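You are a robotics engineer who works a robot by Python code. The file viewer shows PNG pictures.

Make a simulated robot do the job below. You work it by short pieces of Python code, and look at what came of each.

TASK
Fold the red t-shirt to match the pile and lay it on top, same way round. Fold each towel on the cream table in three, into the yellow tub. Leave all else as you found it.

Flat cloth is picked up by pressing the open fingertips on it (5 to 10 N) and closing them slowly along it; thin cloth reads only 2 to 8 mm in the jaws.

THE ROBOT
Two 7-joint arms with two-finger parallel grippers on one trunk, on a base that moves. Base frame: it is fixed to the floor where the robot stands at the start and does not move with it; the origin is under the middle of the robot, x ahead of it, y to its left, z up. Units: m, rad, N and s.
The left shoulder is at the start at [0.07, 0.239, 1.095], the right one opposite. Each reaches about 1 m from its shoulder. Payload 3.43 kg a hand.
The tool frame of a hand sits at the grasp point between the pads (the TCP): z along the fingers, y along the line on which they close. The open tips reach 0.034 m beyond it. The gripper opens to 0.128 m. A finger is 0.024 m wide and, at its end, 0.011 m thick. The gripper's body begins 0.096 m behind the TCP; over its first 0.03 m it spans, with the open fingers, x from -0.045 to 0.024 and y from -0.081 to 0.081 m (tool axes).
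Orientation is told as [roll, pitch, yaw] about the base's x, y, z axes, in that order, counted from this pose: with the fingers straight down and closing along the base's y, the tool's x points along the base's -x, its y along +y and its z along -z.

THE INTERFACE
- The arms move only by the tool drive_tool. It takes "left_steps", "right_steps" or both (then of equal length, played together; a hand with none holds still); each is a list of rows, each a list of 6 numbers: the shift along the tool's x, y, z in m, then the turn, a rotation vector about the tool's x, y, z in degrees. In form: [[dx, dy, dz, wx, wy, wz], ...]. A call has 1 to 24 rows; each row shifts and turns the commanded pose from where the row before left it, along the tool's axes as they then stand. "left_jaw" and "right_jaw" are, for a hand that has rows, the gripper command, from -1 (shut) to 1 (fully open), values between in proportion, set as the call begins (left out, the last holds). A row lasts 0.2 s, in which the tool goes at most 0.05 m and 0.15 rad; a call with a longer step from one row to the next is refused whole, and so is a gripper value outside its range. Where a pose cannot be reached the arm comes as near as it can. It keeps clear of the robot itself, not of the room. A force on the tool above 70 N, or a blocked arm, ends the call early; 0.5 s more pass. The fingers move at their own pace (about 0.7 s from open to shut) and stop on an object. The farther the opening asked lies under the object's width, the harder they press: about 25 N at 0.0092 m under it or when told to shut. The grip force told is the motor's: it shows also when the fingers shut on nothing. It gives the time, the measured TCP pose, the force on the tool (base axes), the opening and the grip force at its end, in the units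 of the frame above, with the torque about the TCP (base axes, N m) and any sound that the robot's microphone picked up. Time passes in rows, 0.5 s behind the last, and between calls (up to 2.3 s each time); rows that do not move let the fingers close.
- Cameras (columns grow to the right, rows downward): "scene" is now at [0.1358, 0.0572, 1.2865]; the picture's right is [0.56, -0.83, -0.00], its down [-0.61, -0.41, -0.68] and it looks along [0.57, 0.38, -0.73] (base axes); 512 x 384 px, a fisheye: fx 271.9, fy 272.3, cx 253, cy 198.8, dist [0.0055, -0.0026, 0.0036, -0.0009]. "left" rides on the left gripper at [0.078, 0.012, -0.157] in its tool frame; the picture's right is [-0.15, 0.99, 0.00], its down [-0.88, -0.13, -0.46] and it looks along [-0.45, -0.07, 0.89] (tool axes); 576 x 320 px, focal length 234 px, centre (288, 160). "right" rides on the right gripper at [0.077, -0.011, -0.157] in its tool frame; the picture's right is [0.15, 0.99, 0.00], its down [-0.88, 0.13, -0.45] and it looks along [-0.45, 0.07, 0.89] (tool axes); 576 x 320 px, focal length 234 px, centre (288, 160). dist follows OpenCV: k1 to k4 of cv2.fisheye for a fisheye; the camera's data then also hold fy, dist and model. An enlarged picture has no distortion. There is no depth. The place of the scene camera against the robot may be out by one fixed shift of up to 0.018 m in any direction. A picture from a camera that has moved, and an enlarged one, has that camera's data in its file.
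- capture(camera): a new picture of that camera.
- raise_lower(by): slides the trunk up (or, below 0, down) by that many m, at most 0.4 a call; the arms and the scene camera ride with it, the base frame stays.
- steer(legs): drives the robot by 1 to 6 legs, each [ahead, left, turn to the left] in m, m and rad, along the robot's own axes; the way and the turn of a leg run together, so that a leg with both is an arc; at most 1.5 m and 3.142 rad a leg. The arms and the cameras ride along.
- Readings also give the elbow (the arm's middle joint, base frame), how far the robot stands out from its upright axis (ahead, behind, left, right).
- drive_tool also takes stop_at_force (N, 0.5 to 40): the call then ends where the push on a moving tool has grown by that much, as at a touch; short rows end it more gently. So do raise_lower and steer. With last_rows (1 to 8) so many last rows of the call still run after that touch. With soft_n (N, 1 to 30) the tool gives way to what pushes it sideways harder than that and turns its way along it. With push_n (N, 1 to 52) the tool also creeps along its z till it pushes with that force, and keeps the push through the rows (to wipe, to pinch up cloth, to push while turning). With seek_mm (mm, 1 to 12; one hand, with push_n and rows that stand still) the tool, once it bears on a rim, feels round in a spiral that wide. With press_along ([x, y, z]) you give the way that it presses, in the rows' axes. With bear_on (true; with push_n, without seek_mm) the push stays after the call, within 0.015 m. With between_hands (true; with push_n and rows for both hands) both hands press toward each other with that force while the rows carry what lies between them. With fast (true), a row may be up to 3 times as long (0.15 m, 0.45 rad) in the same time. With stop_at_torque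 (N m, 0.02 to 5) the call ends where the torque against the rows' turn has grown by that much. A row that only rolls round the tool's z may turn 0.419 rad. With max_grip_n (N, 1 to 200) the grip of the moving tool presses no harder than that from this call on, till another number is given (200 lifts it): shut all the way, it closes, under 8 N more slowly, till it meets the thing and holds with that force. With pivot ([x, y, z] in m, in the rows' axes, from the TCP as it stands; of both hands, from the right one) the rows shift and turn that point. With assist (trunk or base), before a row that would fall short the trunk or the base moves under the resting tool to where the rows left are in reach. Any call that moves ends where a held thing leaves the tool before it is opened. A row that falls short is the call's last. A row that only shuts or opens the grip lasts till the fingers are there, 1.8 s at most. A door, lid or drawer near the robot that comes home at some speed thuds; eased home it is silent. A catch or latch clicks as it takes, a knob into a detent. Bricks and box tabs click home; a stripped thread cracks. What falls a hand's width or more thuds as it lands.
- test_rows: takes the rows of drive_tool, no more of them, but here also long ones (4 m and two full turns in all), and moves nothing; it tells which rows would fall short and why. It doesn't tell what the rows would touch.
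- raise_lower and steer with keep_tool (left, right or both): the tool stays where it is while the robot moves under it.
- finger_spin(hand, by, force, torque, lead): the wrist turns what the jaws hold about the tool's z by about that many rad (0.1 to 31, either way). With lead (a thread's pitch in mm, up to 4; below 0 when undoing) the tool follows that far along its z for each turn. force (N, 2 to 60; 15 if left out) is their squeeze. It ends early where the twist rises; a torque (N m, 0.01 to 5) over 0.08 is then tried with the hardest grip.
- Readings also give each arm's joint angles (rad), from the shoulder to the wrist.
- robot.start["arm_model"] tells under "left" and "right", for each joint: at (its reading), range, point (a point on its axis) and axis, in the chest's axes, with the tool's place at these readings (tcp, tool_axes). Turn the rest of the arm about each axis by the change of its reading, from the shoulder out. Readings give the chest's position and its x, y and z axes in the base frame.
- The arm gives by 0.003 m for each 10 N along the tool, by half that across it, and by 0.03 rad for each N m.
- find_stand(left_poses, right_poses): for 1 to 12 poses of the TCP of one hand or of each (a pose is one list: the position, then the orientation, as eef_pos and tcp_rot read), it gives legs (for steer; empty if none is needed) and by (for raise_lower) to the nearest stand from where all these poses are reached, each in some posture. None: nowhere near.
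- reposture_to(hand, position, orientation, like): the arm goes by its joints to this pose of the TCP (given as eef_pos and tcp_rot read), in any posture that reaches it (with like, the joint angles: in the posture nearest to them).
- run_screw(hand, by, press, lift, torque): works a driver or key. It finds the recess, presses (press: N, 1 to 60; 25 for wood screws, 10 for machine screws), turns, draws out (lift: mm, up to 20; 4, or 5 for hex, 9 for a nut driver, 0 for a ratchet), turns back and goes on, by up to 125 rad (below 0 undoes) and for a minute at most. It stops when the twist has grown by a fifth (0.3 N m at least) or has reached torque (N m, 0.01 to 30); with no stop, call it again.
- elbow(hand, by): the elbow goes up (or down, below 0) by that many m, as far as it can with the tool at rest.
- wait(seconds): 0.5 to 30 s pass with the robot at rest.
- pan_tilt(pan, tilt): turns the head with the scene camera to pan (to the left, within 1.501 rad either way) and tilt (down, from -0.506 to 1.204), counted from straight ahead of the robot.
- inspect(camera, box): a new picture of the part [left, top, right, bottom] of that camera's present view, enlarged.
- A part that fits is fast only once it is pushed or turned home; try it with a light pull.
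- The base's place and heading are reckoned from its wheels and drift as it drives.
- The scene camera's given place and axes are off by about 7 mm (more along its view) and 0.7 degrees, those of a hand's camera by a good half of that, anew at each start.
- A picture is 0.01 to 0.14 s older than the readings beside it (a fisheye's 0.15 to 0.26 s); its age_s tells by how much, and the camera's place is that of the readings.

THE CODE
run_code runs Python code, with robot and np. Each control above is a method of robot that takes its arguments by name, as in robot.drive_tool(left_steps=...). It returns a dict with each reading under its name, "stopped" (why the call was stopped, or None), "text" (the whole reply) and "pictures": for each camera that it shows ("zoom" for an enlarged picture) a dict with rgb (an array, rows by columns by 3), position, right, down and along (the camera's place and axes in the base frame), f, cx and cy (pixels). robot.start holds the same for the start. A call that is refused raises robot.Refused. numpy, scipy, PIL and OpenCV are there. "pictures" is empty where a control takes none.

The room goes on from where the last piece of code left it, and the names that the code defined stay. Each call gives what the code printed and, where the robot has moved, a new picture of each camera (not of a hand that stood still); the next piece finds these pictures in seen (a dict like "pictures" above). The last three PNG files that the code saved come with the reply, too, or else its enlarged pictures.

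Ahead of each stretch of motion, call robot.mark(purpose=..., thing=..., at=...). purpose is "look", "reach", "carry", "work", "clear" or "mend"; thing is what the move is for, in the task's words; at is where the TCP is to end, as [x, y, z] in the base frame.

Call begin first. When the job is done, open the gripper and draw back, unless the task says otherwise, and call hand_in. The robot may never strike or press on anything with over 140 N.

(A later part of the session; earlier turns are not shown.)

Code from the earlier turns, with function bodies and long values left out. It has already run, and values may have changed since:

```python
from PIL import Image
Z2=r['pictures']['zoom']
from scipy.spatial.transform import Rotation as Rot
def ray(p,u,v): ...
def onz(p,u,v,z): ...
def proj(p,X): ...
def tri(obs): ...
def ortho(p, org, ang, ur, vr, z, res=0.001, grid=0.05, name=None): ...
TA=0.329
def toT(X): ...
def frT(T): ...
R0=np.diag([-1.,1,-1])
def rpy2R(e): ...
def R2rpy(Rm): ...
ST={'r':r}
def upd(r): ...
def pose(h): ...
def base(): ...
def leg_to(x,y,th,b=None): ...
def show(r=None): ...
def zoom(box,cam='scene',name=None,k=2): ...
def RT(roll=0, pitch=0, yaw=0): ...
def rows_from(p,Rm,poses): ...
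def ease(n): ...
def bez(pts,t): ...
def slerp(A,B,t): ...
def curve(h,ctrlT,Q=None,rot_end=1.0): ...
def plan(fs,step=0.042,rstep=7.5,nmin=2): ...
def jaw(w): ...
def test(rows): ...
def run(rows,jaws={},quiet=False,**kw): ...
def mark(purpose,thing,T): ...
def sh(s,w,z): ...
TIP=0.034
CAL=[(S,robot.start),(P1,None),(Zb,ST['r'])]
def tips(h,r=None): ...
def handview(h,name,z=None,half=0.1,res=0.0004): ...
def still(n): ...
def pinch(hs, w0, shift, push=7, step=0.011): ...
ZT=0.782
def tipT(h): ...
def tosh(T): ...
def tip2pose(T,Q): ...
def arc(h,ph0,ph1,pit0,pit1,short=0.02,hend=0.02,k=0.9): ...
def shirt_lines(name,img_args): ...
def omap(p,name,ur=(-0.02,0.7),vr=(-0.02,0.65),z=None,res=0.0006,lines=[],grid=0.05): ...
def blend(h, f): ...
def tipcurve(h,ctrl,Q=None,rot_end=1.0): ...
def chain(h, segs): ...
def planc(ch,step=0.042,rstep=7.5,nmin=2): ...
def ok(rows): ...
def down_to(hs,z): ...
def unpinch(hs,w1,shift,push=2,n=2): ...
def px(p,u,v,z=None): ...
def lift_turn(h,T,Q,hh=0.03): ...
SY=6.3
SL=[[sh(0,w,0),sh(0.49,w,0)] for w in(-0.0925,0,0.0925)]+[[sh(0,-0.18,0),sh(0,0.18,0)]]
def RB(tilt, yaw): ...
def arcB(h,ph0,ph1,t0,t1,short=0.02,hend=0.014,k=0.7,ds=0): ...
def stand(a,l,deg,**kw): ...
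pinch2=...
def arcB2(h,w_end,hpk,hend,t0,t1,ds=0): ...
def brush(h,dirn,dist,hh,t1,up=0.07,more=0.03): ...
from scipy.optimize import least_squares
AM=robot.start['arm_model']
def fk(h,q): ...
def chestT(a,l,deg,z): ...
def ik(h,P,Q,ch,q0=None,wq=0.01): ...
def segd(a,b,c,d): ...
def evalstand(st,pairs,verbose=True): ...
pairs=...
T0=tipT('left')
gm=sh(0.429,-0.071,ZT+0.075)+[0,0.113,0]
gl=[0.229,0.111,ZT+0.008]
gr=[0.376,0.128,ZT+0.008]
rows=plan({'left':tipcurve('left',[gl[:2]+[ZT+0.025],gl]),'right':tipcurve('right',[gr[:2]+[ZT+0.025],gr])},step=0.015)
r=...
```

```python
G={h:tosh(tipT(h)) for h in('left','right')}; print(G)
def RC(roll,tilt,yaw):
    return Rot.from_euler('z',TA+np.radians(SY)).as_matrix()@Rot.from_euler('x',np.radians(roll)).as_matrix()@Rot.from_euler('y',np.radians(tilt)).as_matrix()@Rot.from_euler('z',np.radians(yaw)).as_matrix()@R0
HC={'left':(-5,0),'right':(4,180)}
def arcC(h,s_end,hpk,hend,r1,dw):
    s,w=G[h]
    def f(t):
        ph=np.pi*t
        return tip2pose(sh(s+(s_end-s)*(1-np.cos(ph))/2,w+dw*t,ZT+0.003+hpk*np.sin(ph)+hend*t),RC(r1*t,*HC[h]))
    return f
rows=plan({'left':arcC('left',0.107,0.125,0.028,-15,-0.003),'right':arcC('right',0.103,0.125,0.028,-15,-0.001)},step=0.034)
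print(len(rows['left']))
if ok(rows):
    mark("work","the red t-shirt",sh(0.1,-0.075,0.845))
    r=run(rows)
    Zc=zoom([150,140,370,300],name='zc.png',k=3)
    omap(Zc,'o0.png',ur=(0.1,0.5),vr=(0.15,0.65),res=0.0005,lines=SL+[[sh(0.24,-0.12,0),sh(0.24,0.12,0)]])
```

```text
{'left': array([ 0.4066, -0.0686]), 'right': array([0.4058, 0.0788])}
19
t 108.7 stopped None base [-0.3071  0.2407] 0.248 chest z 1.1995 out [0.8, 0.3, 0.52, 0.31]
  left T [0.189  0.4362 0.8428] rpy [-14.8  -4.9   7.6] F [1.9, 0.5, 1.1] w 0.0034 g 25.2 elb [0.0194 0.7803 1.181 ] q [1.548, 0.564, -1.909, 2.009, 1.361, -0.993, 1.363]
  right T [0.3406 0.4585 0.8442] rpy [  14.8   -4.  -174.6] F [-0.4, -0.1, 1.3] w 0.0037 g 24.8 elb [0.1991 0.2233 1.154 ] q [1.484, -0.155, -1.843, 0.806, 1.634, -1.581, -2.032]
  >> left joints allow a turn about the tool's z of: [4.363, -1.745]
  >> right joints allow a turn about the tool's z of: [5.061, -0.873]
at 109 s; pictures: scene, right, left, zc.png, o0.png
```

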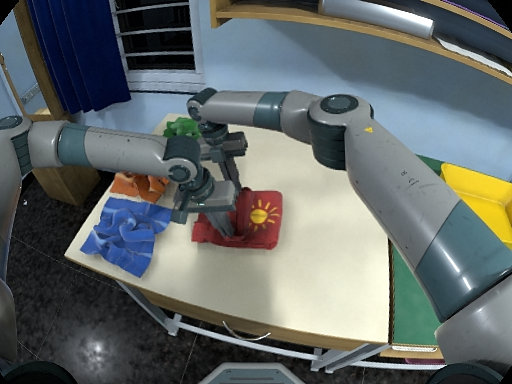

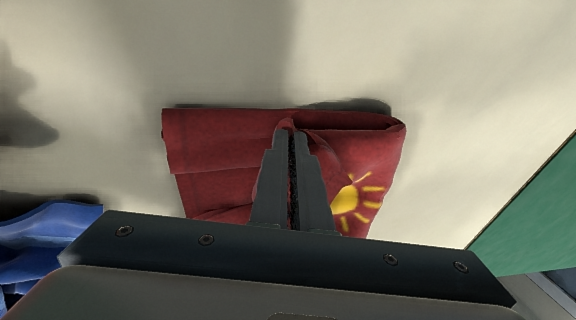

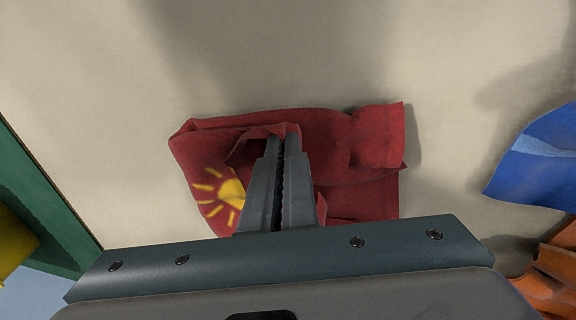

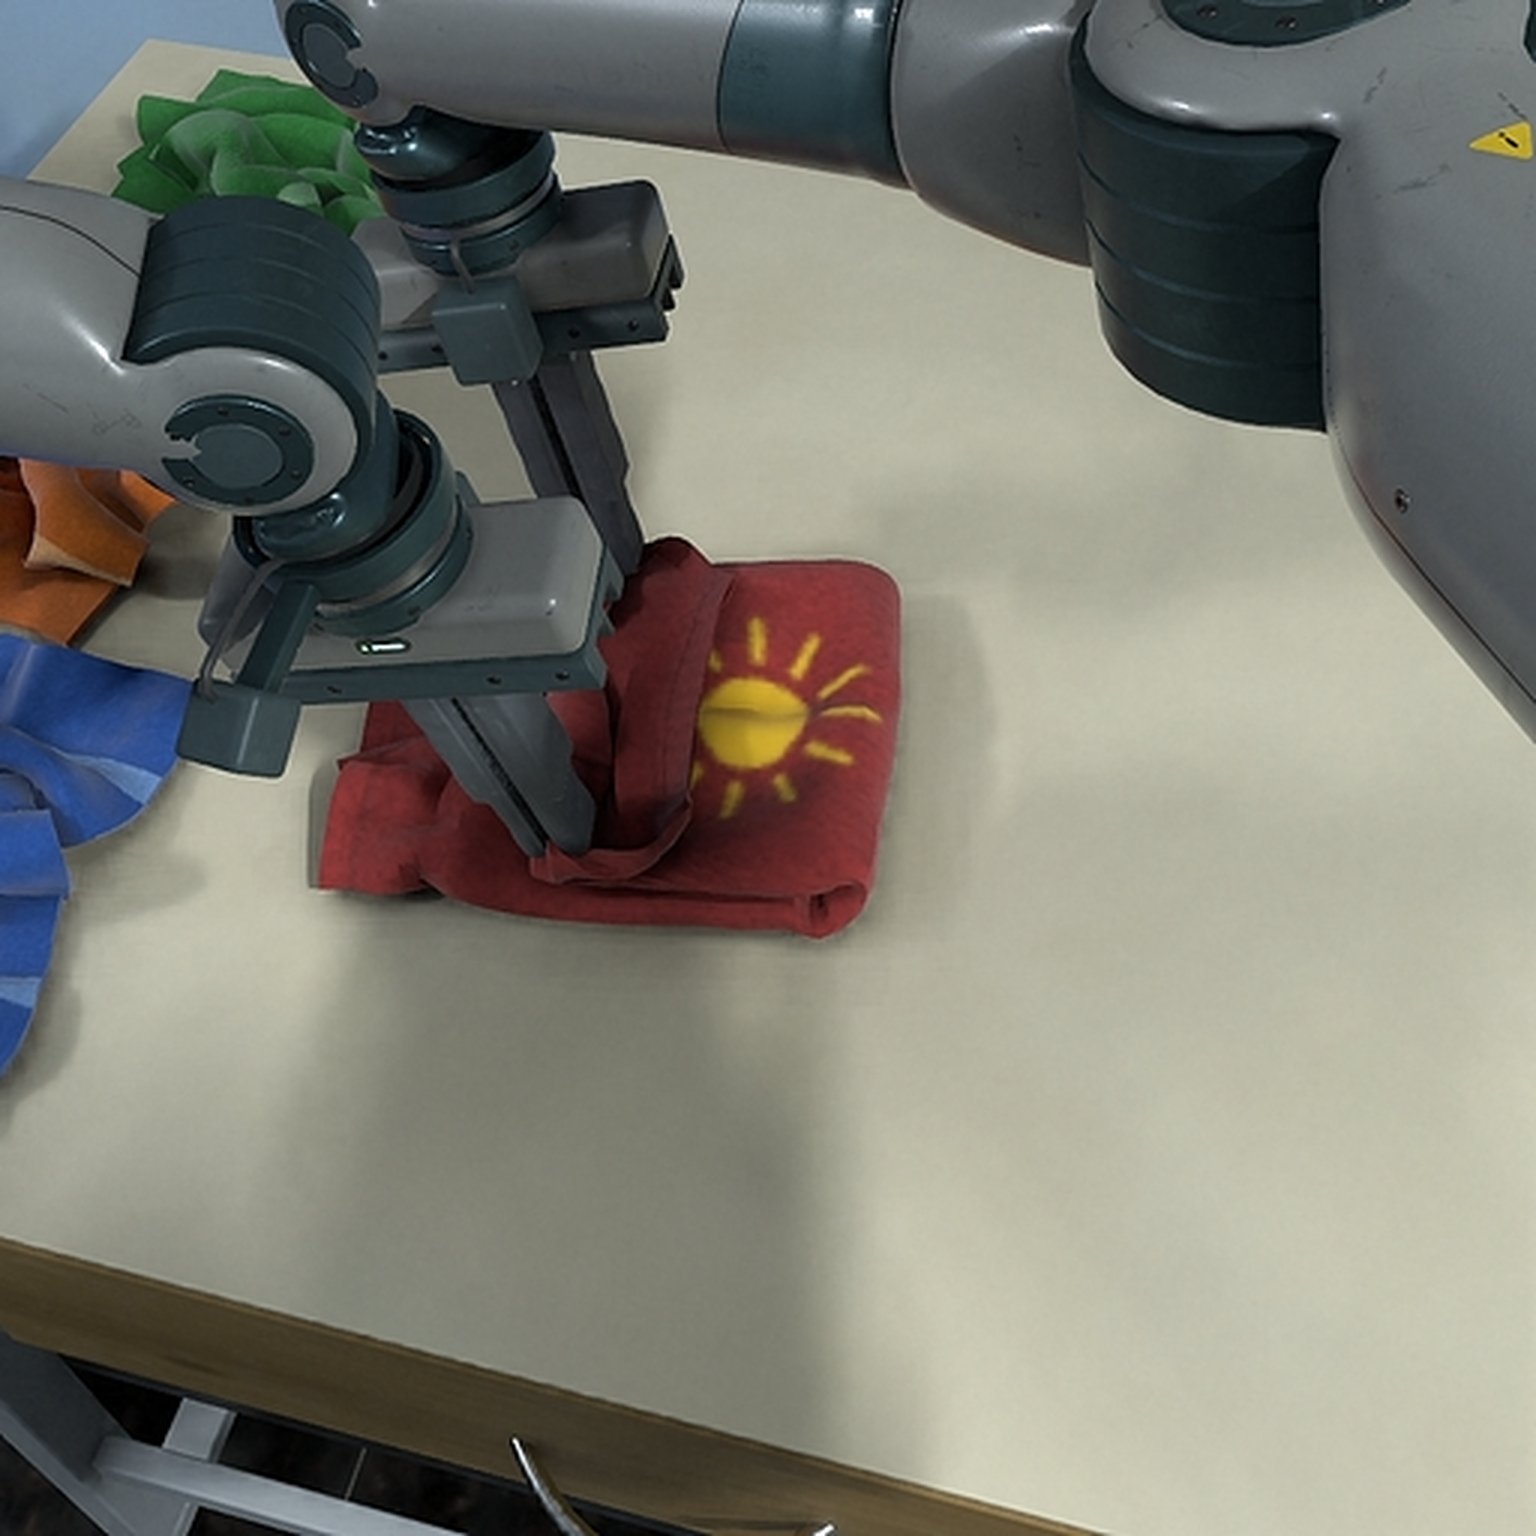

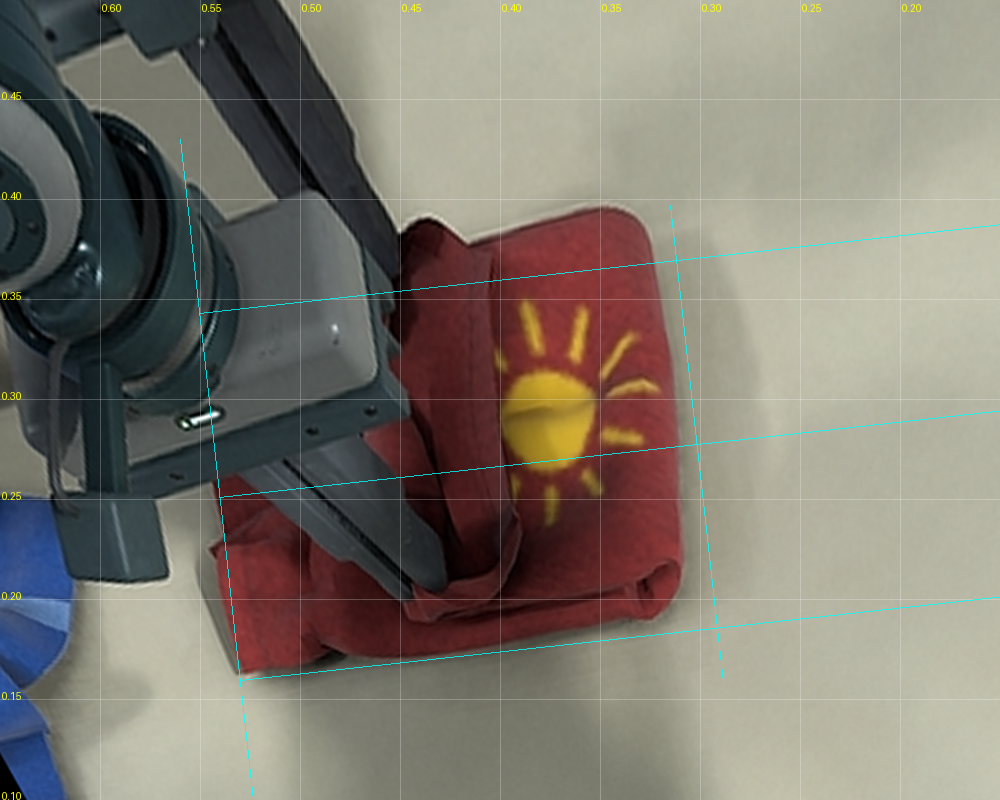

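```python
C={h:tosh(tipT(h)) for h in G}; print(C,[tipT(h)[2]-ZT for h in G])
def brushC(h):
    s,w=C[h]
    return chain(h,[([sh(s-0.018,w,ZT+0.025)],RC(-5,*HC[h])),([sh(s-0.06,w,ZT+0.019),sh(s-0.10,w,ZT+0.017)],RC(5,*HC[h])),([sh(s-0.115,w,ZT+0.025),sh(s-0.115,w,ZT+0.09)],RC(5,*HC[h]))])
rows=planc({h:brushC(h) for h in G},step=[0.008,0.014,0.035])
print(len(rows['left']))
if ok(rows):
    mark("clear","the red t-shirt",sh(-0.01,-0.07,ZT+0.12))
    r=run(rows,{'left':0.028,'right':0.028})
    Zc=zoom([170,160,300,270],name='zc.png',k=2)
    zl=zoom([80,50,360,240],'left','zl.png'); zr=zoom([220,50,500,240],'right','zr.png')
```

```text
{'left': array([ 0.1049, -0.0705]), 'right': array([0.0994, 0.0772])} [np.float64(0.02804682063071673), np.float64(0.029405835062816688)]
12
t 112.5 stopped None base [-0.3071  0.2407] 0.248 chest z 1.2002 out [0.8, 0.3, 0.54, 0.31]
  left T [0.1774 0.5391 0.9051] rpy [ 4.9 -5.   5.7] F [-0.5, 0.0, 0.2] w 0.0276 g 0.0 elb [0.0018 0.7937 1.256 ] q [1.759, 0.607, -1.99, 2.063, 1.445, -1.286, 1.318]
  right T [0.33   0.5596 0.9049] rpy [  -5.1   -4.  -173.3] F [-0.3, -0.5, -0.5] w 0.0279 g 0.1 elb [0.1932 0.237  1.178 ] q [1.525, -0.188, -1.689, 0.77, 1.721, -1.414, -2.065]
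  >> left joints allow a turn about the tool's z of: [4.189, -1.745]
  >> right joints allow a turn about the tool's z of: [5.061, -0.873]
at 112 s; pictures: scene, right, left, zc.png, zl.png, zr.png
```

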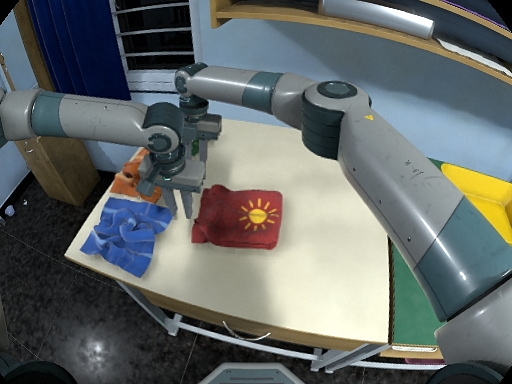

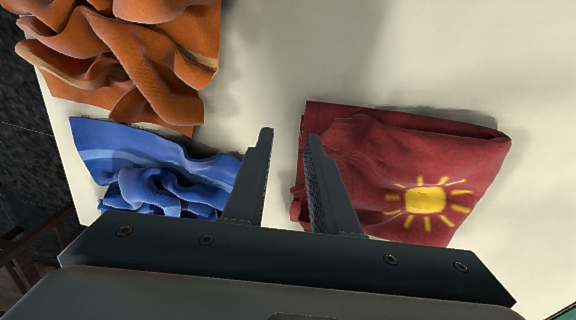

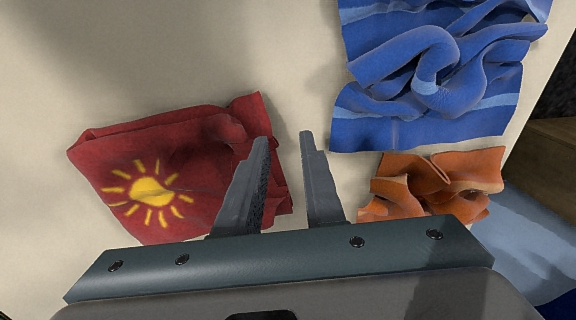

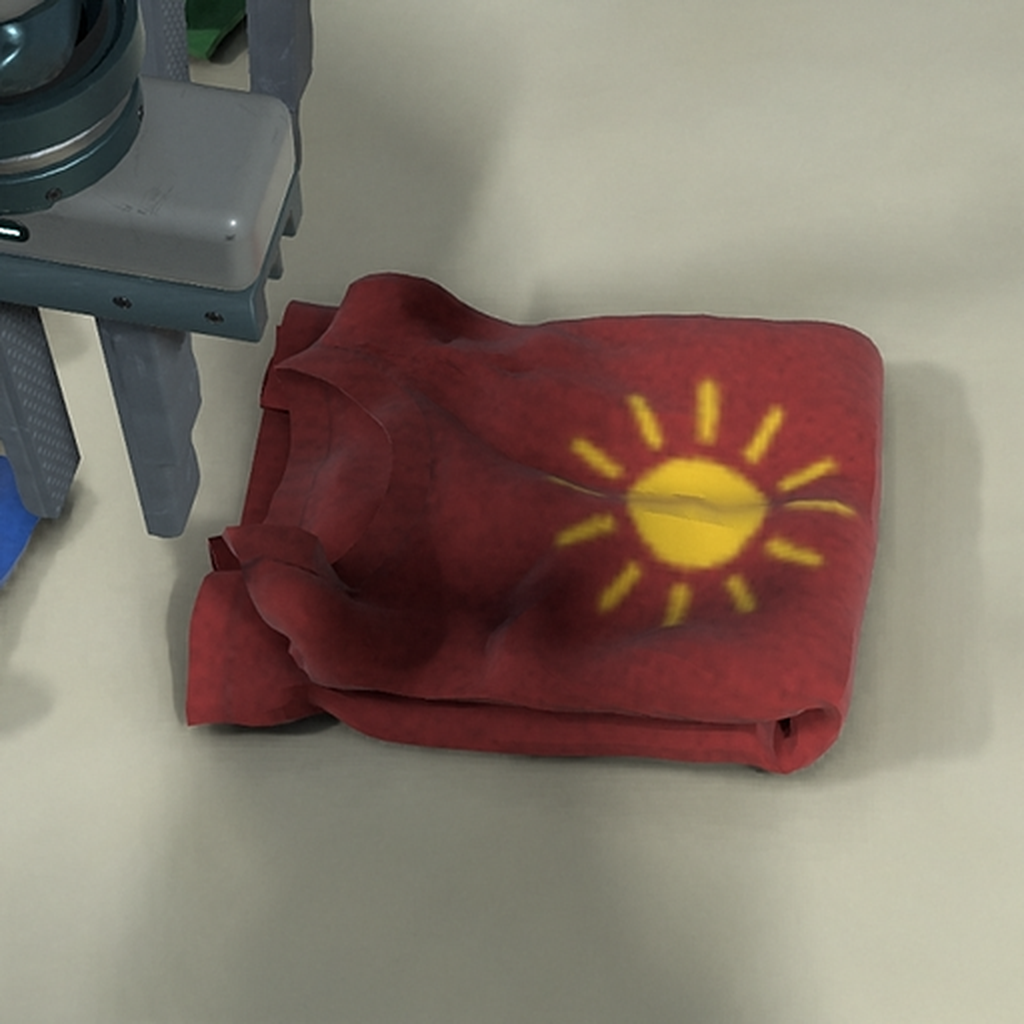

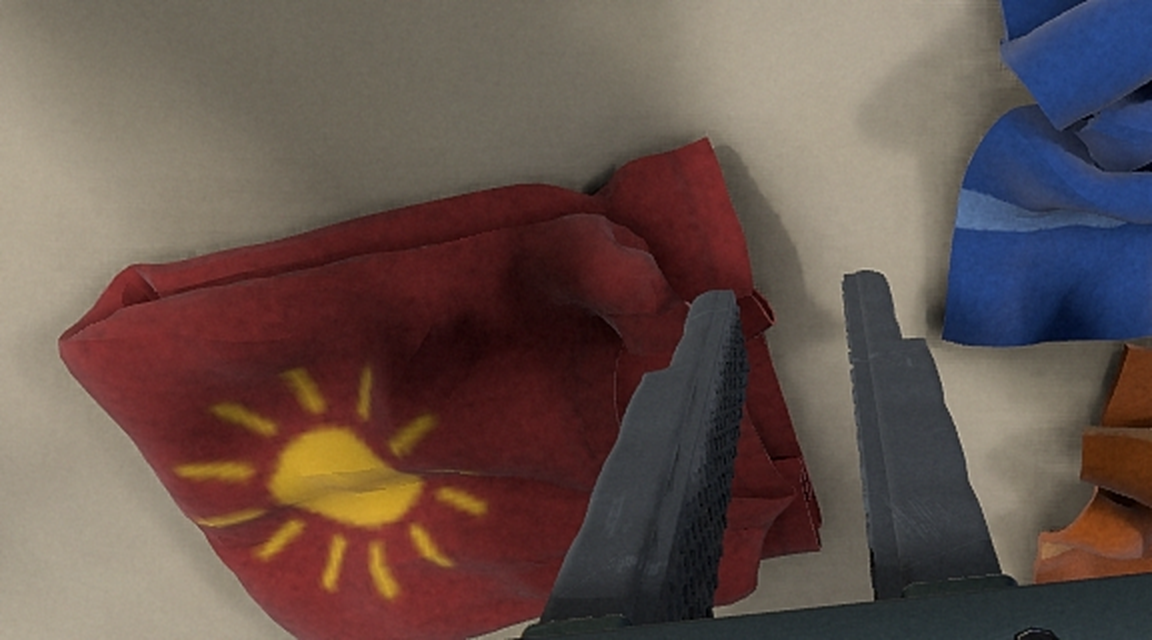

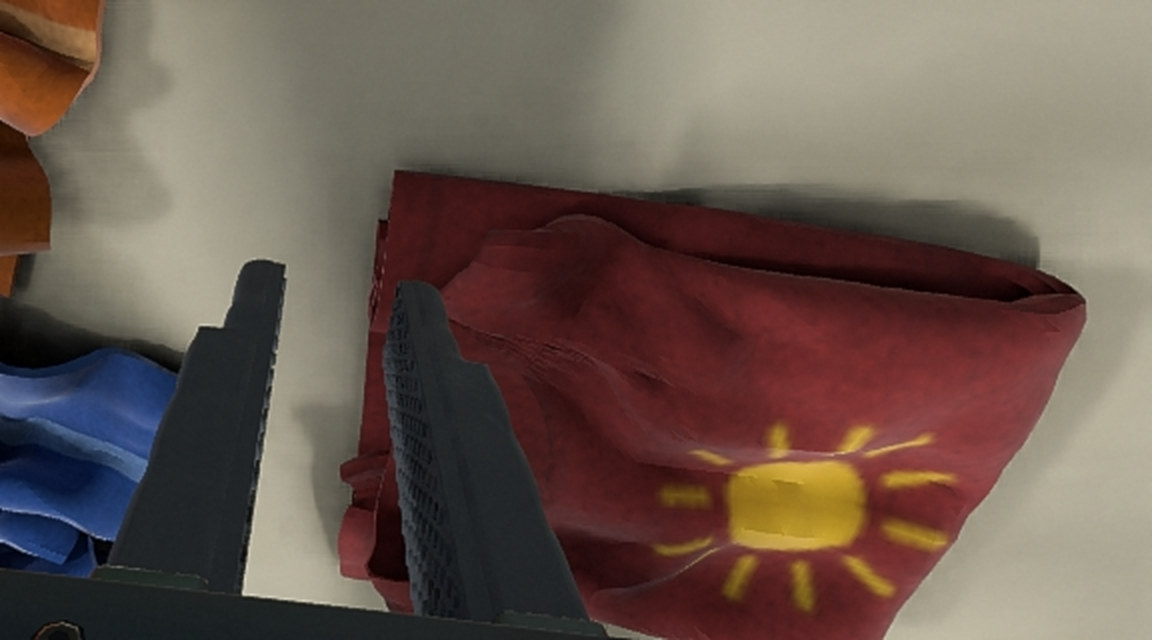

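```python
ZC=Zc; ZL=zl; ZR=zr
def T3(*obs): X,e=tri(obs); return toT(X),e
for n,obs in dict(hemN=[(ZC,188/2,724/2),(ZL,708/2,139/2)],hemF=[(ZC,290/2,302/2),(ZL,819/2,549/2),(ZR,396/2,171/2)],neckF=[(ZC,275/2,368/2),(ZL,795/2,495/2)],neckN=[(ZC,224/2,530/2),(ZL,688/2,302/2)],
                  sun=[(ZC,697/2,513/2),(ZL,345/2,476/2),(ZR,796/2,505/2)],foldN=[(ZC,838/2,706/2),(ZL,62/2,343/2)]).items():
    T,e=T3(*obs); print(n,T,tosh(T),round(T[2]-ZT,3),e)
Sn=robot.capture(camera='scene')['pictures']['scene']
omap(robot.capture(camera='left')['pictures']['left'],'o0.png',ur=(0.12,0.42),vr=(0.25,0.62),res=0.0004,z=ZT+0.018,lines=SL,grid=0.02)
omap(robot.capture(camera='right')['pictures']['right'],'o1.png',ur=(0.12,0.42),vr=(0.25,0.62),res=0.0004,z=ZT+0.018,lines=SL,grid=0.02)
print('shelf corner',T3((Sn,212,22),(CAL[3][0],0,0)) if False else '')
Image.fromarray(Sn['rgb']).resize((1536,1152),Image.LANCZOS).save('s1.png')
```

```text
hemN [0.1526 0.5196 0.801 ] [ 0.0094 -0.1006] 0.019 [0.0007, 0.0007]
hemF [0.3431 0.5534 0.7962] [-0.0033  0.0925] 0.014 [0.0046, 0.0046, 0.0012]
neckF [0.2891 0.5394 0.8205] [0.0047 0.0373] 0.038 [0.0023, 0.0023]
neckN [0.1822 0.5105 0.8663] [ 0.0217 -0.0721] 0.084 [0.0039, 0.0039]
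sun [0.269  0.3732 0.8103] [ 0.1677 -0.0009] 0.028 [0.0027, 0.0032, 0.0009]
foldN [0.2006 0.3108 0.8163] [ 0.2222 -0.0757] 0.034 [0.0011, 0.0011]
shelf corner
at 112 s; pictures: o0.png, o1.png, s1.png
```

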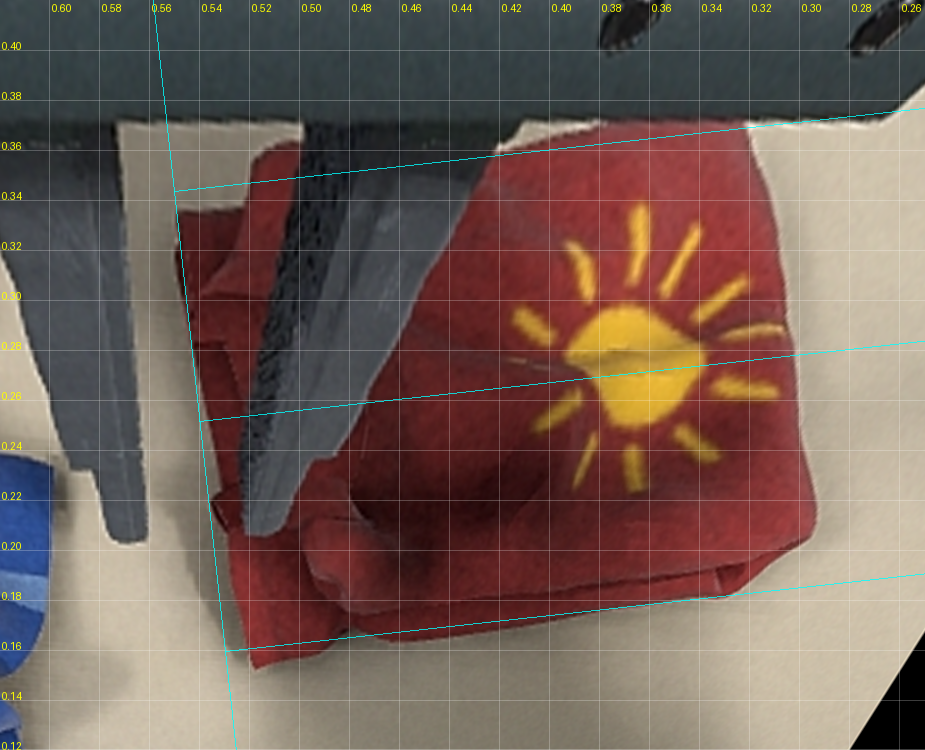

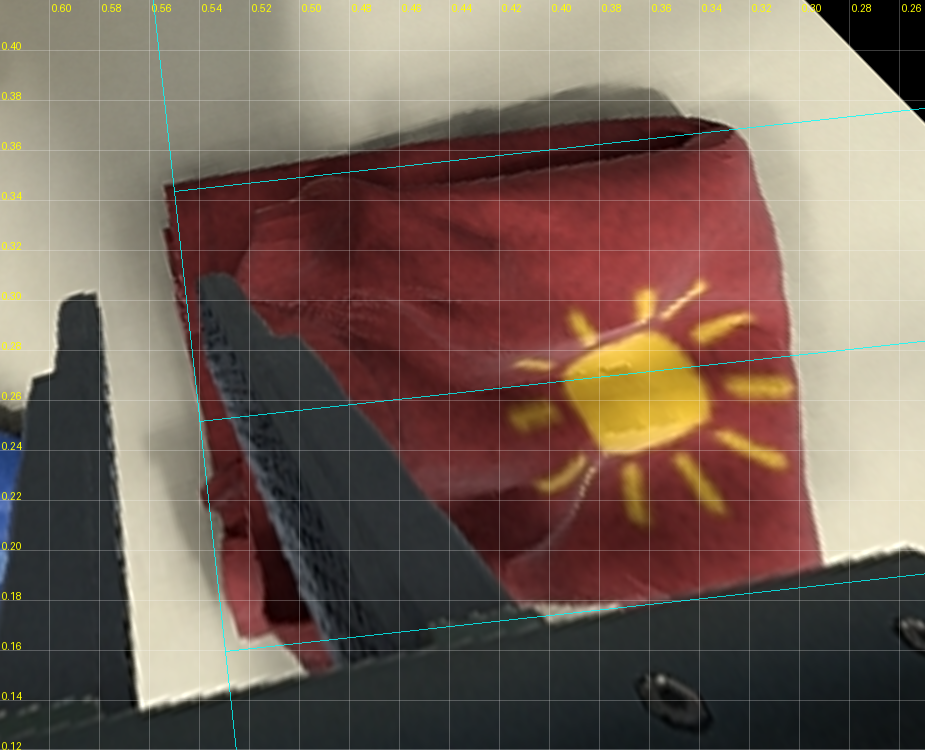

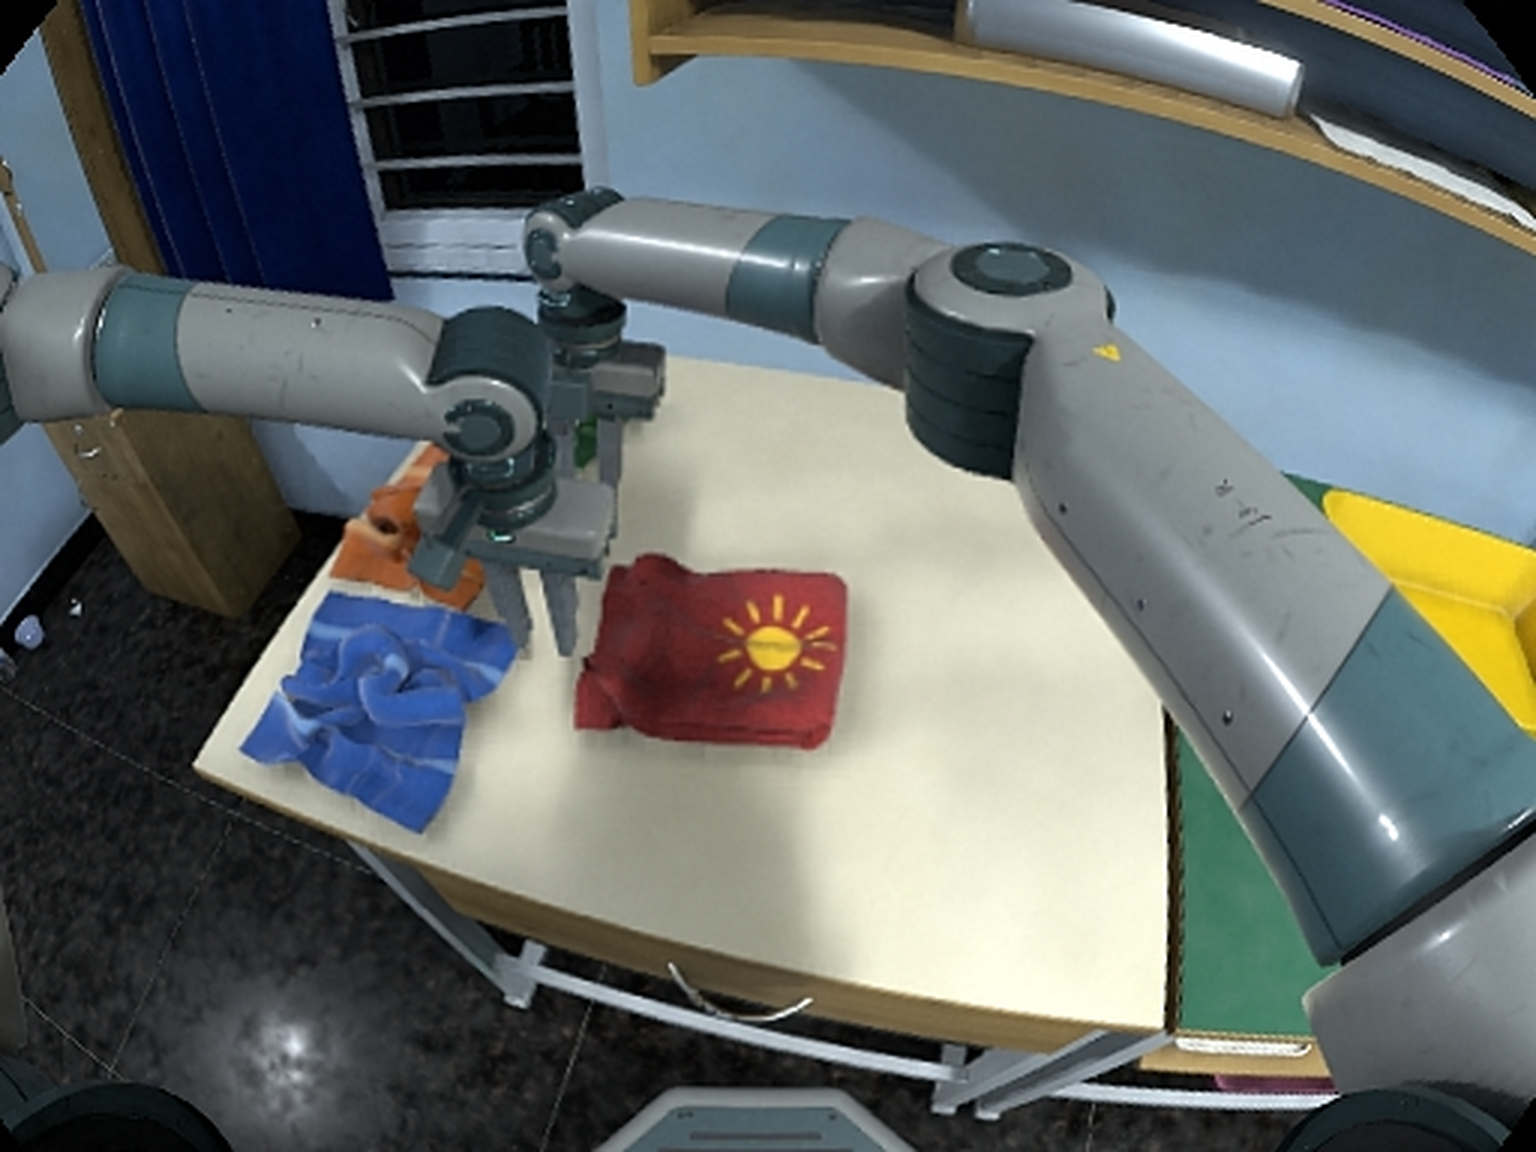

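```python
def on_plane(p,u,v,axis,val):
    o=toT(p['position']); d=toT(np.array(p['position'])+ray(p,u,v))-o
    return o+d*(val-o[axis])/d[axis]
B=on_plane(Sn,700/3,58/3,0,0.77); print('shelf back',B,'front',on_plane(Sn,640/3,84/3,1,B[1]),on_plane(Sn,1400/3,178/3,2,B[2]+0.02))
print('tub bottom front-left',px(Z2,183,358,ZT),'front-right',px(Z2,349,281,ZT),'inner back-right',px(Z2,268,237,ZT+0.004))
for z in(0.87,0.885,0.90):
    print(z,'rim',[px(Z2,u,v,z)[:2] for u,v in((67,246),(160,310),(367,226),(285,188))])
print('inner corner',T3((Z2,268,237),(Sn,1504/3,607/3)),'rim BL',T3((Z2,67,246),(Sn,1323/3,495/3)))
for uv in((10,262),(35,245),(20,290)): print('chair?',[px(seen['right'],*uv,z) for z in(0,0.45,0.8)])
print('left thing',px(Sn,5,340,0),px(Sn,5,340,0.45))
zq=zoom([0,200,110,340],'right','zq.png') if False else zoom([0,180,140,320],'right','zq.png')
SY0=SY
pick=[{'left':tip2pose(sh(0.03,0.07,ZT),RC(-10,5,-180)),'right':tip2pose(sh(0.03,-0.066,ZT),RC(-10,-5,0))}]
for st in [(-0.307,0.5,0,1.2),(-0.32,0.55,-15,1.2),(-0.33,0.6,-30,1.2),(-0.33,0.66,-30,1.2),(-0.33,0.52,-30,1.2)]:
    ch=chestT(*st); s={h:ik(h,*pick[0][h],ch,{'left':[1.7,0.4,-2.0,1.6,1.6,-1.2,-1.5],'right':[1.5,0.3,-1.8,1.6,1.6,-1.4,1.5]}[h]) for h in pick[0]}
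    ln={h:[s[h]['pts'][1],s[h]['pts'][3],s[h]['pts'][5],toT(pick[0][h][0]-pick[0][h][1][:,2]*0.1)] for h in s}
    d=min(segd(ln['left'][i],ln['left'][i+1],ln['right'][j],ln['right'][j+1]) for i in range(3) for j in range(3))
    print(st,round(d,3),[(h,round(s[h]['err'],3),np.round(s[h]['q'],2),np.round(s[h]['pts'][3],2)) for h in s])
```

```text
shelf back [0.77   0.5831 1.1956] front [0.5849 0.5831 1.2072] [ 0.7787 -0.2375  1.2156]
tub bottom front-left [ 0.3302 -0.2345  0.782 ] front-right [ 0.3279 -0.5822  0.782 ] inner back-right [ 0.5674 -0.5898  0.786 ]
0.87 rim [array([ 0.6135, -0.2173]), array([ 0.3307, -0.217 ]), array([ 0.3277, -0.6254]), array([ 0.5651, -0.6401])]
0.885 rim [array([ 0.5787, -0.2057]), array([ 0.3059, -0.2054]), array([ 0.3029, -0.5993]), array([ 0.5319, -0.6135])]
0.9 rim [array([ 0.5438, -0.1941]), array([ 0.2811, -0.1939]), array([ 0.2782, -0.5733]), array([ 0.4988, -0.5869])]
inner corner (array([ 0.6179, -0.6256,  0.7565]), [0.0029, 0.0029]) rim BL (array([ 0.5805, -0.2039,  0.8809]), [0.004, 0.004])
chair? [array([-1.9588,  2.5511,  0.    ]), array([-0.946 ,  1.7062,  0.45  ]), array([-0.1583,  1.0491,  0.8   ])]
chair? [array([-1.5998,  2.2316,  0.    ]), array([-0.74  ,  1.5229,  0.45  ]), array([-0.0712,  0.9716,  0.8   ])]
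chair? [array([-2.4444,  2.6239,  0.    ]), array([-1.2247,  1.748 ,  0.45  ]), array([-0.2761,  1.0668,  0.8   ])]
left thing [-0.5238  1.8127  0.    ] [-0.4058  1.3162  0.45  ]
(-0.307, 0.5, 0, 1.2) 0.159 [('left', np.float64(0.0), array([ 1.5 ,  0.31, -1.89,  1.43,  1.71, -1.09, -1.97]), array([0.18, 0.84, 1.16])), ('right', np.float64(0.0), array([ 1.49,  0.15, -1.91,  1.87,  1.31, -1.44,  1.66]), array([0.19, 0.23, 1.16]))]
(-0.32, 0.55, -15, 1.2) 0.159 [('left', np.float64(0.0), array([ 1.54,  0.56, -1.95,  1.58,  1.67, -1.03, -1.8 ]), array([0.23, 0.86, 1.18])), ('right', np.float64(0.0), array([ 1.5 , -0.03, -1.92,  1.71,  1.33, -1.4 ,  1.42]), array([0.11, 0.23, 1.16]))]
(-0.33, 0.6, -30, 1.2) 0.159 [('left', np.float64(0.0), array([ 1.58,  0.81, -2.01,  1.71,  1.62, -0.97, -1.66]), array([0.27, 0.87, 1.19])), ('right', np.float64(0.0), array([ 1.48, -0.21, -1.9 ,  1.53,  1.34, -1.38,  1.16]), array([0.03, 0.26, 1.15]))]
(-0.33, 0.66, -30, 1.2) 0.159 [('left', np.float64(0.0), array([ 1.56,  0.68, -1.98,  1.62,  1.64, -0.98, -1.62]), array([0.28, 0.87, 1.18])), ('right', np.float64(0.0), array([ 1.51, -0.09, -1.92,  1.59,  1.33, -1.34,  1.11]), array([0.01, 0.27, 1.16]))]
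(-0.33, 0.52, -30, 1.2) 0.159 [('left', np.float64(0.0), array([ 1.6 ,  0.99, -2.05,  1.81,  1.6 , -0.97, -1.74]), array([0.25, 0.86, 1.19])), ('right', np.float64(0.0), array([ 1.35, -0.35, -1.78,  1.39,  1.24, -1.53,  1.16]), array([0.03, 0.24, 1.11]))]
at 112 s; pictures: zq.png
```

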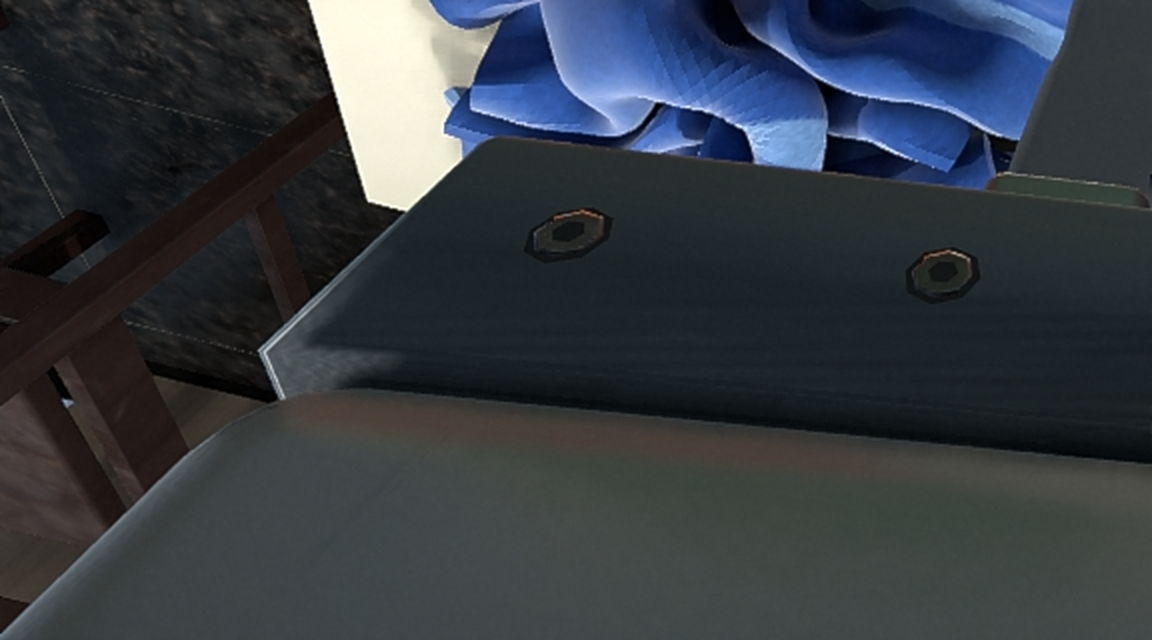

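```python
def Rx(d): return Rot.from_euler('x',np.radians(d)).as_matrix()
def Ry(d): return Rot.from_euler('y',np.radians(d)).as_matrix()
def Rz(d): return Rot.from_euler('z',np.radians(d)).as_matrix()
RTA=Rz(np.degrees(TA))
def pairpose(h,c,th,d,roll=0,lean=5,tilt=0):
    # c: middle of the two tips (table frame); th: heading from the right tip to the left one; roll about that line; lean: apart; tilt: both wrists toward the left tip's side
    sg=1 if h=='left' else -1
    u=np.array([np.cos(np.radians(th)),np.sin(np.radians(th)),0])
    Q=RTA@Rz(th)@Rx(roll)@Ry(sg*lean+tilt)@Rz(180 if h=='left' else 0)@R0
    return tip2pose(np.array(c,float)+sg*d*u,Q)
def pairpath(fn):
    out={}
    for h in('left','right'):
        f=(lambda h:(lambda t:pairpose(h,*fn(t))))(h)
        p,Q=pose(h); p0,Q0=f(0); dp=p-p0; dQ=Rot.from_matrix(Q@Q0.T).as_rotvec()
        out[h]=(lambda f,dp,dQ:(lambda t:(f(t)[0]+dp*(1-t),Rot.from_rotvec(dQ*(1-t)).as_matrix()@f(t)[1])))(f,dp,dQ)
    return out
def standnow(): b=base(); return (*toT(b[:2]),np.degrees(b[2]-TA))
def carry_back(T,st_to,st_from=None):
    # where a point must be now so that it is at T once the robot stands at st_to
    sf=st_from or standnow(); d=np.array(T[:2])-np.array(st_to[:2])
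    return np.r_[np.array(sf[:2])+Rz(sf[2]-st_to[2])[:2,:2]@d,T[2]]
STP=(-0.307,0.5,0)
c0=(tipT('left')+tipT('right'))/2; c1=carry_back(sh(0.029,0.003,ZT+0.09),STP); th1=SY+standnow()[2]
fn=lambda t:(bez([c0,(c0+c1)/2+[0.03,-0.03,0.04],c1],t),186.3+(th1-186.3)*t,0.077+(0.068-0.077)*t+0.035*np.sin(np.pi*t),-5,5)
rows=plan(pairpath(fn),step=0.045,rstep=8.5); print(len(rows['left']),c1)
rows_ok=ok(rows)
q={h:None for h in('left','right')}
s=evalstand((*standnow(),1.2),[{h:pairpose(h,*fn(t)) for h in q} for t in np.linspace(0,1,6)])
```

```text
26 [0.2375 0.3905 0.872 ]
(np.float64(-0.3070909509361228), np.float64(0.24073152650441898), np.float64(14.209353319244412), 1.2) l:e0.000 m0.46(j4) r:e0.000 m0.17(j2) d0.16 | l:e0.000 m0.42(j4) r:e0.000 m0.50(j2) d0.21 | l:e0.000 m0.54(j4) r:e0.000 m0.71(j6) d0.24 | l:e0.000 m0.66(j3) r:e0.000 m0.60(j4) d0.23 | l:e0.000 m0.73(j3) r:e0.000 m0.48(j4) d0.20 | l:e0.000 m0.70(j2) r:e0.000 m0.48(j6) d0.16
at 112 s; pictures: scene
```

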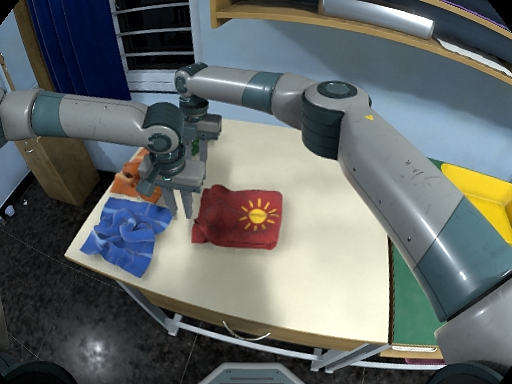

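```python
if rows_ok:
    mark("reach","the red t-shirt",sh(0.029,0.07,ZT+TIP+0.09))
    r=run(rows,{'left':0.07,'right':0.07},quiet=True)
    r=stand(*STP)
    omap(robot.capture(camera='left')['pictures']['left'],'o0.png',ur=(0.12,0.42),vr=(0.28,0.64),res=0.0004,z=ZT+0.018,lines=SL,grid=0.02)
    omap(robot.capture(camera='right')['pictures']['right'],'o1.png',ur=(0.12,0.42),vr=(0.28,0.64),res=0.0004,z=ZT+0.018,lines=SL,grid=0.02)
```

```text
t 122.6 stopped None base [-0.3051  0.5036] -0.009 chest z 1.1986 out [0.75, 0.3, 0.41, 0.37]
  left T [0.3306 0.5182 0.9054] rpy [   5.    -4.9 -174.5] F [0.3, -0.1, 0.6] w 0.0704 g 0.0 elb [0.1877 0.8306 1.218 ] q [1.635, 0.295, -1.827, 1.482, 1.763, -1.281, -1.892]
  right T [0.1884 0.5025 0.9056] rpy [-5.3 -4.8  6.1] F [0.2, 0.1, 0.5] w 0.0694 g 0.0 elb [0.1872 0.1915 1.213 ] q [1.621, 0.227, -1.789, 1.988, 1.449, -1.461, 1.658]
at 123 s; pictures: scene, right, left, o0.png, o1.png
```

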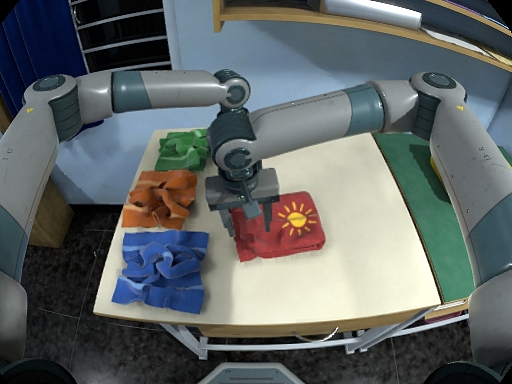

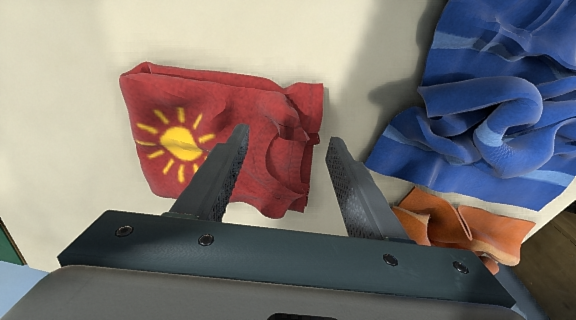

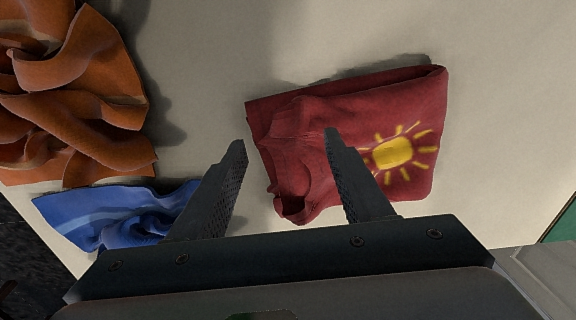

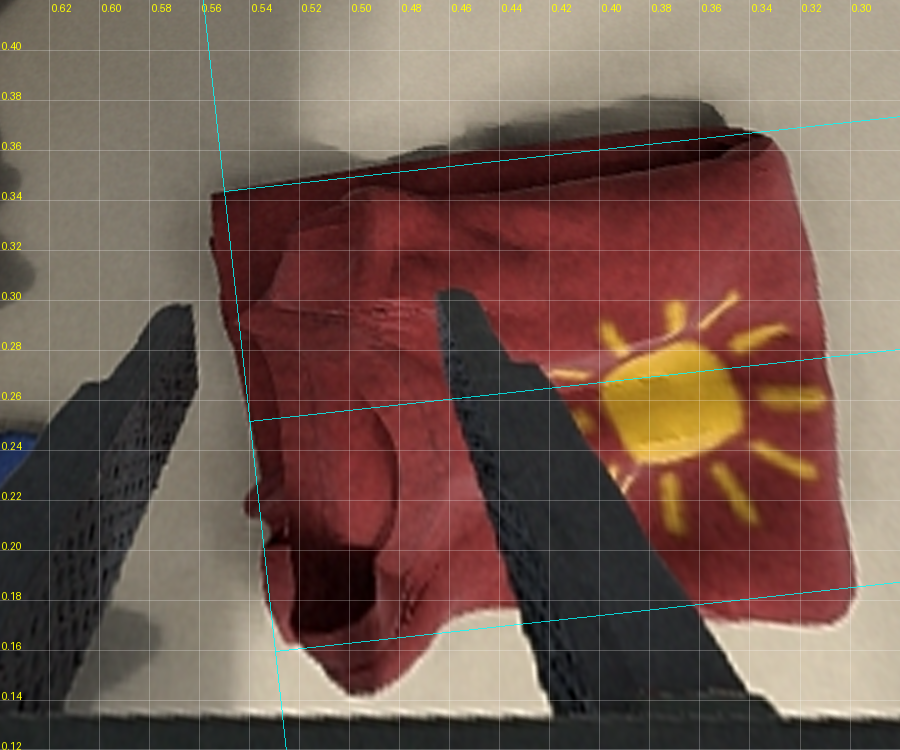

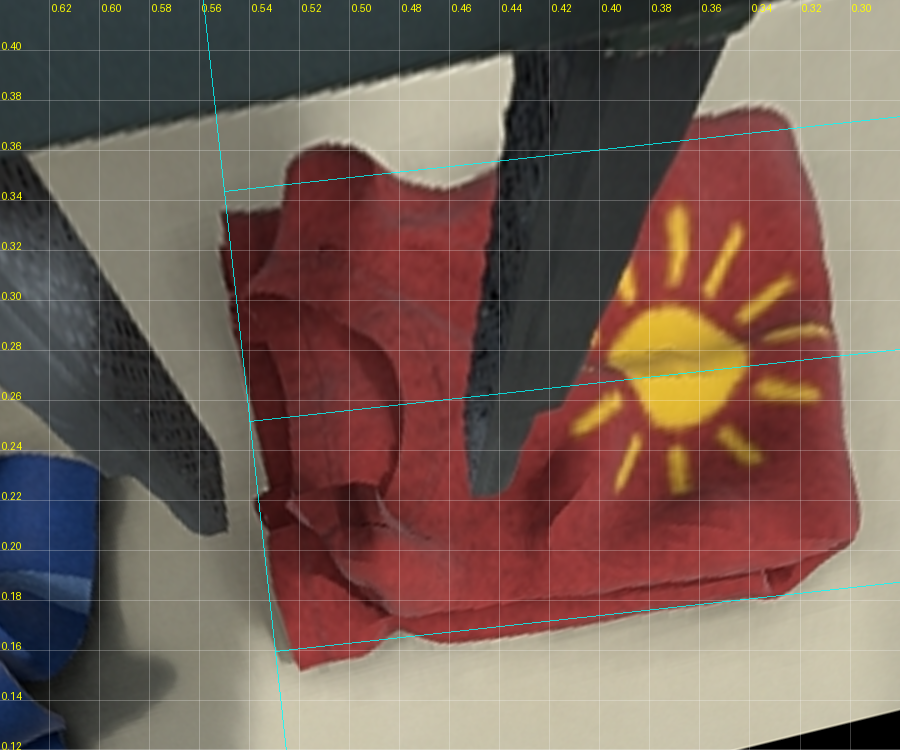

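```python
S_IN=0.068; WC=0.002; HD=0.064
def pk(op,roll,z): return (sh(S_IN-op/2,WC,z),SY,HD,roll,6)
c0=(tipT('left')+tipT('right'))/2; d0=np.linalg.norm(tipT('left')-tipT('right'))/2
e=pk(0.077,-5,ZT+0.010)
fn=lambda t:(bez([c0,e[0]+[0,0,0.05],e[0]],t),SY,d0+(HD-d0)*min(1,t*1.5),-5,5+t)
rows=plan(pairpath(fn),step=0.022)
if ok(rows):
    mark("reach","the red t-shirt",sh(0.03,0.066,ZT+TIP+0.004))
    r=run(rows,{'left':0.077,'right':0.077},quiet=True)
    r=run({'left':still(7),'right':still(7)},push_n=8)
    zl=zoom([180,60,400,240],'left','zl.png'); zr=zoom([180,60,400,240],'right','zr.png')
    print([[toT(t) for t in tips(h)] for h in('left','right')])
```

```text
t 126.0 stopped None base [-0.3052  0.5036] -0.009 chest z 1.2016 out [0.74, 0.3, 0.41, 0.36]
  left T [0.3228 0.5198 0.8202] rpy [   5.2   -6.1 -174.2] F [0.1, 0.5, 5.0] w 0.0772 g 0.0 elb [0.1877 0.8243 1.165 ] q [1.504, 0.281, -1.871, 1.429, 1.686, -1.192, -1.909]
  right T [0.19   0.5056 0.8197] rpy [-5.3 -6.   6.6] F [-0.9, -0.1, 4.6] w 0.0778 g 0.5 elb [0.1854 0.2016 1.154 ] q [1.484, 0.201, -1.885, 1.922, 1.267, -1.393, 1.665]
  >> left joints allow a turn about the tool's z of: [1.047, -5.236]
  >> right joints allow a turn about the tool's z of: [1.571, -4.712]
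[[array([0.3146, 0.56  , 0.7825]), array([0.3244, 0.4727, 0.7905])], [array([0.1985, 0.459 , 0.7901]), array([0.1892, 0.5469, 0.7819])]]
at 126 s; pictures: scene, right, left, zl.png, zr.png
```

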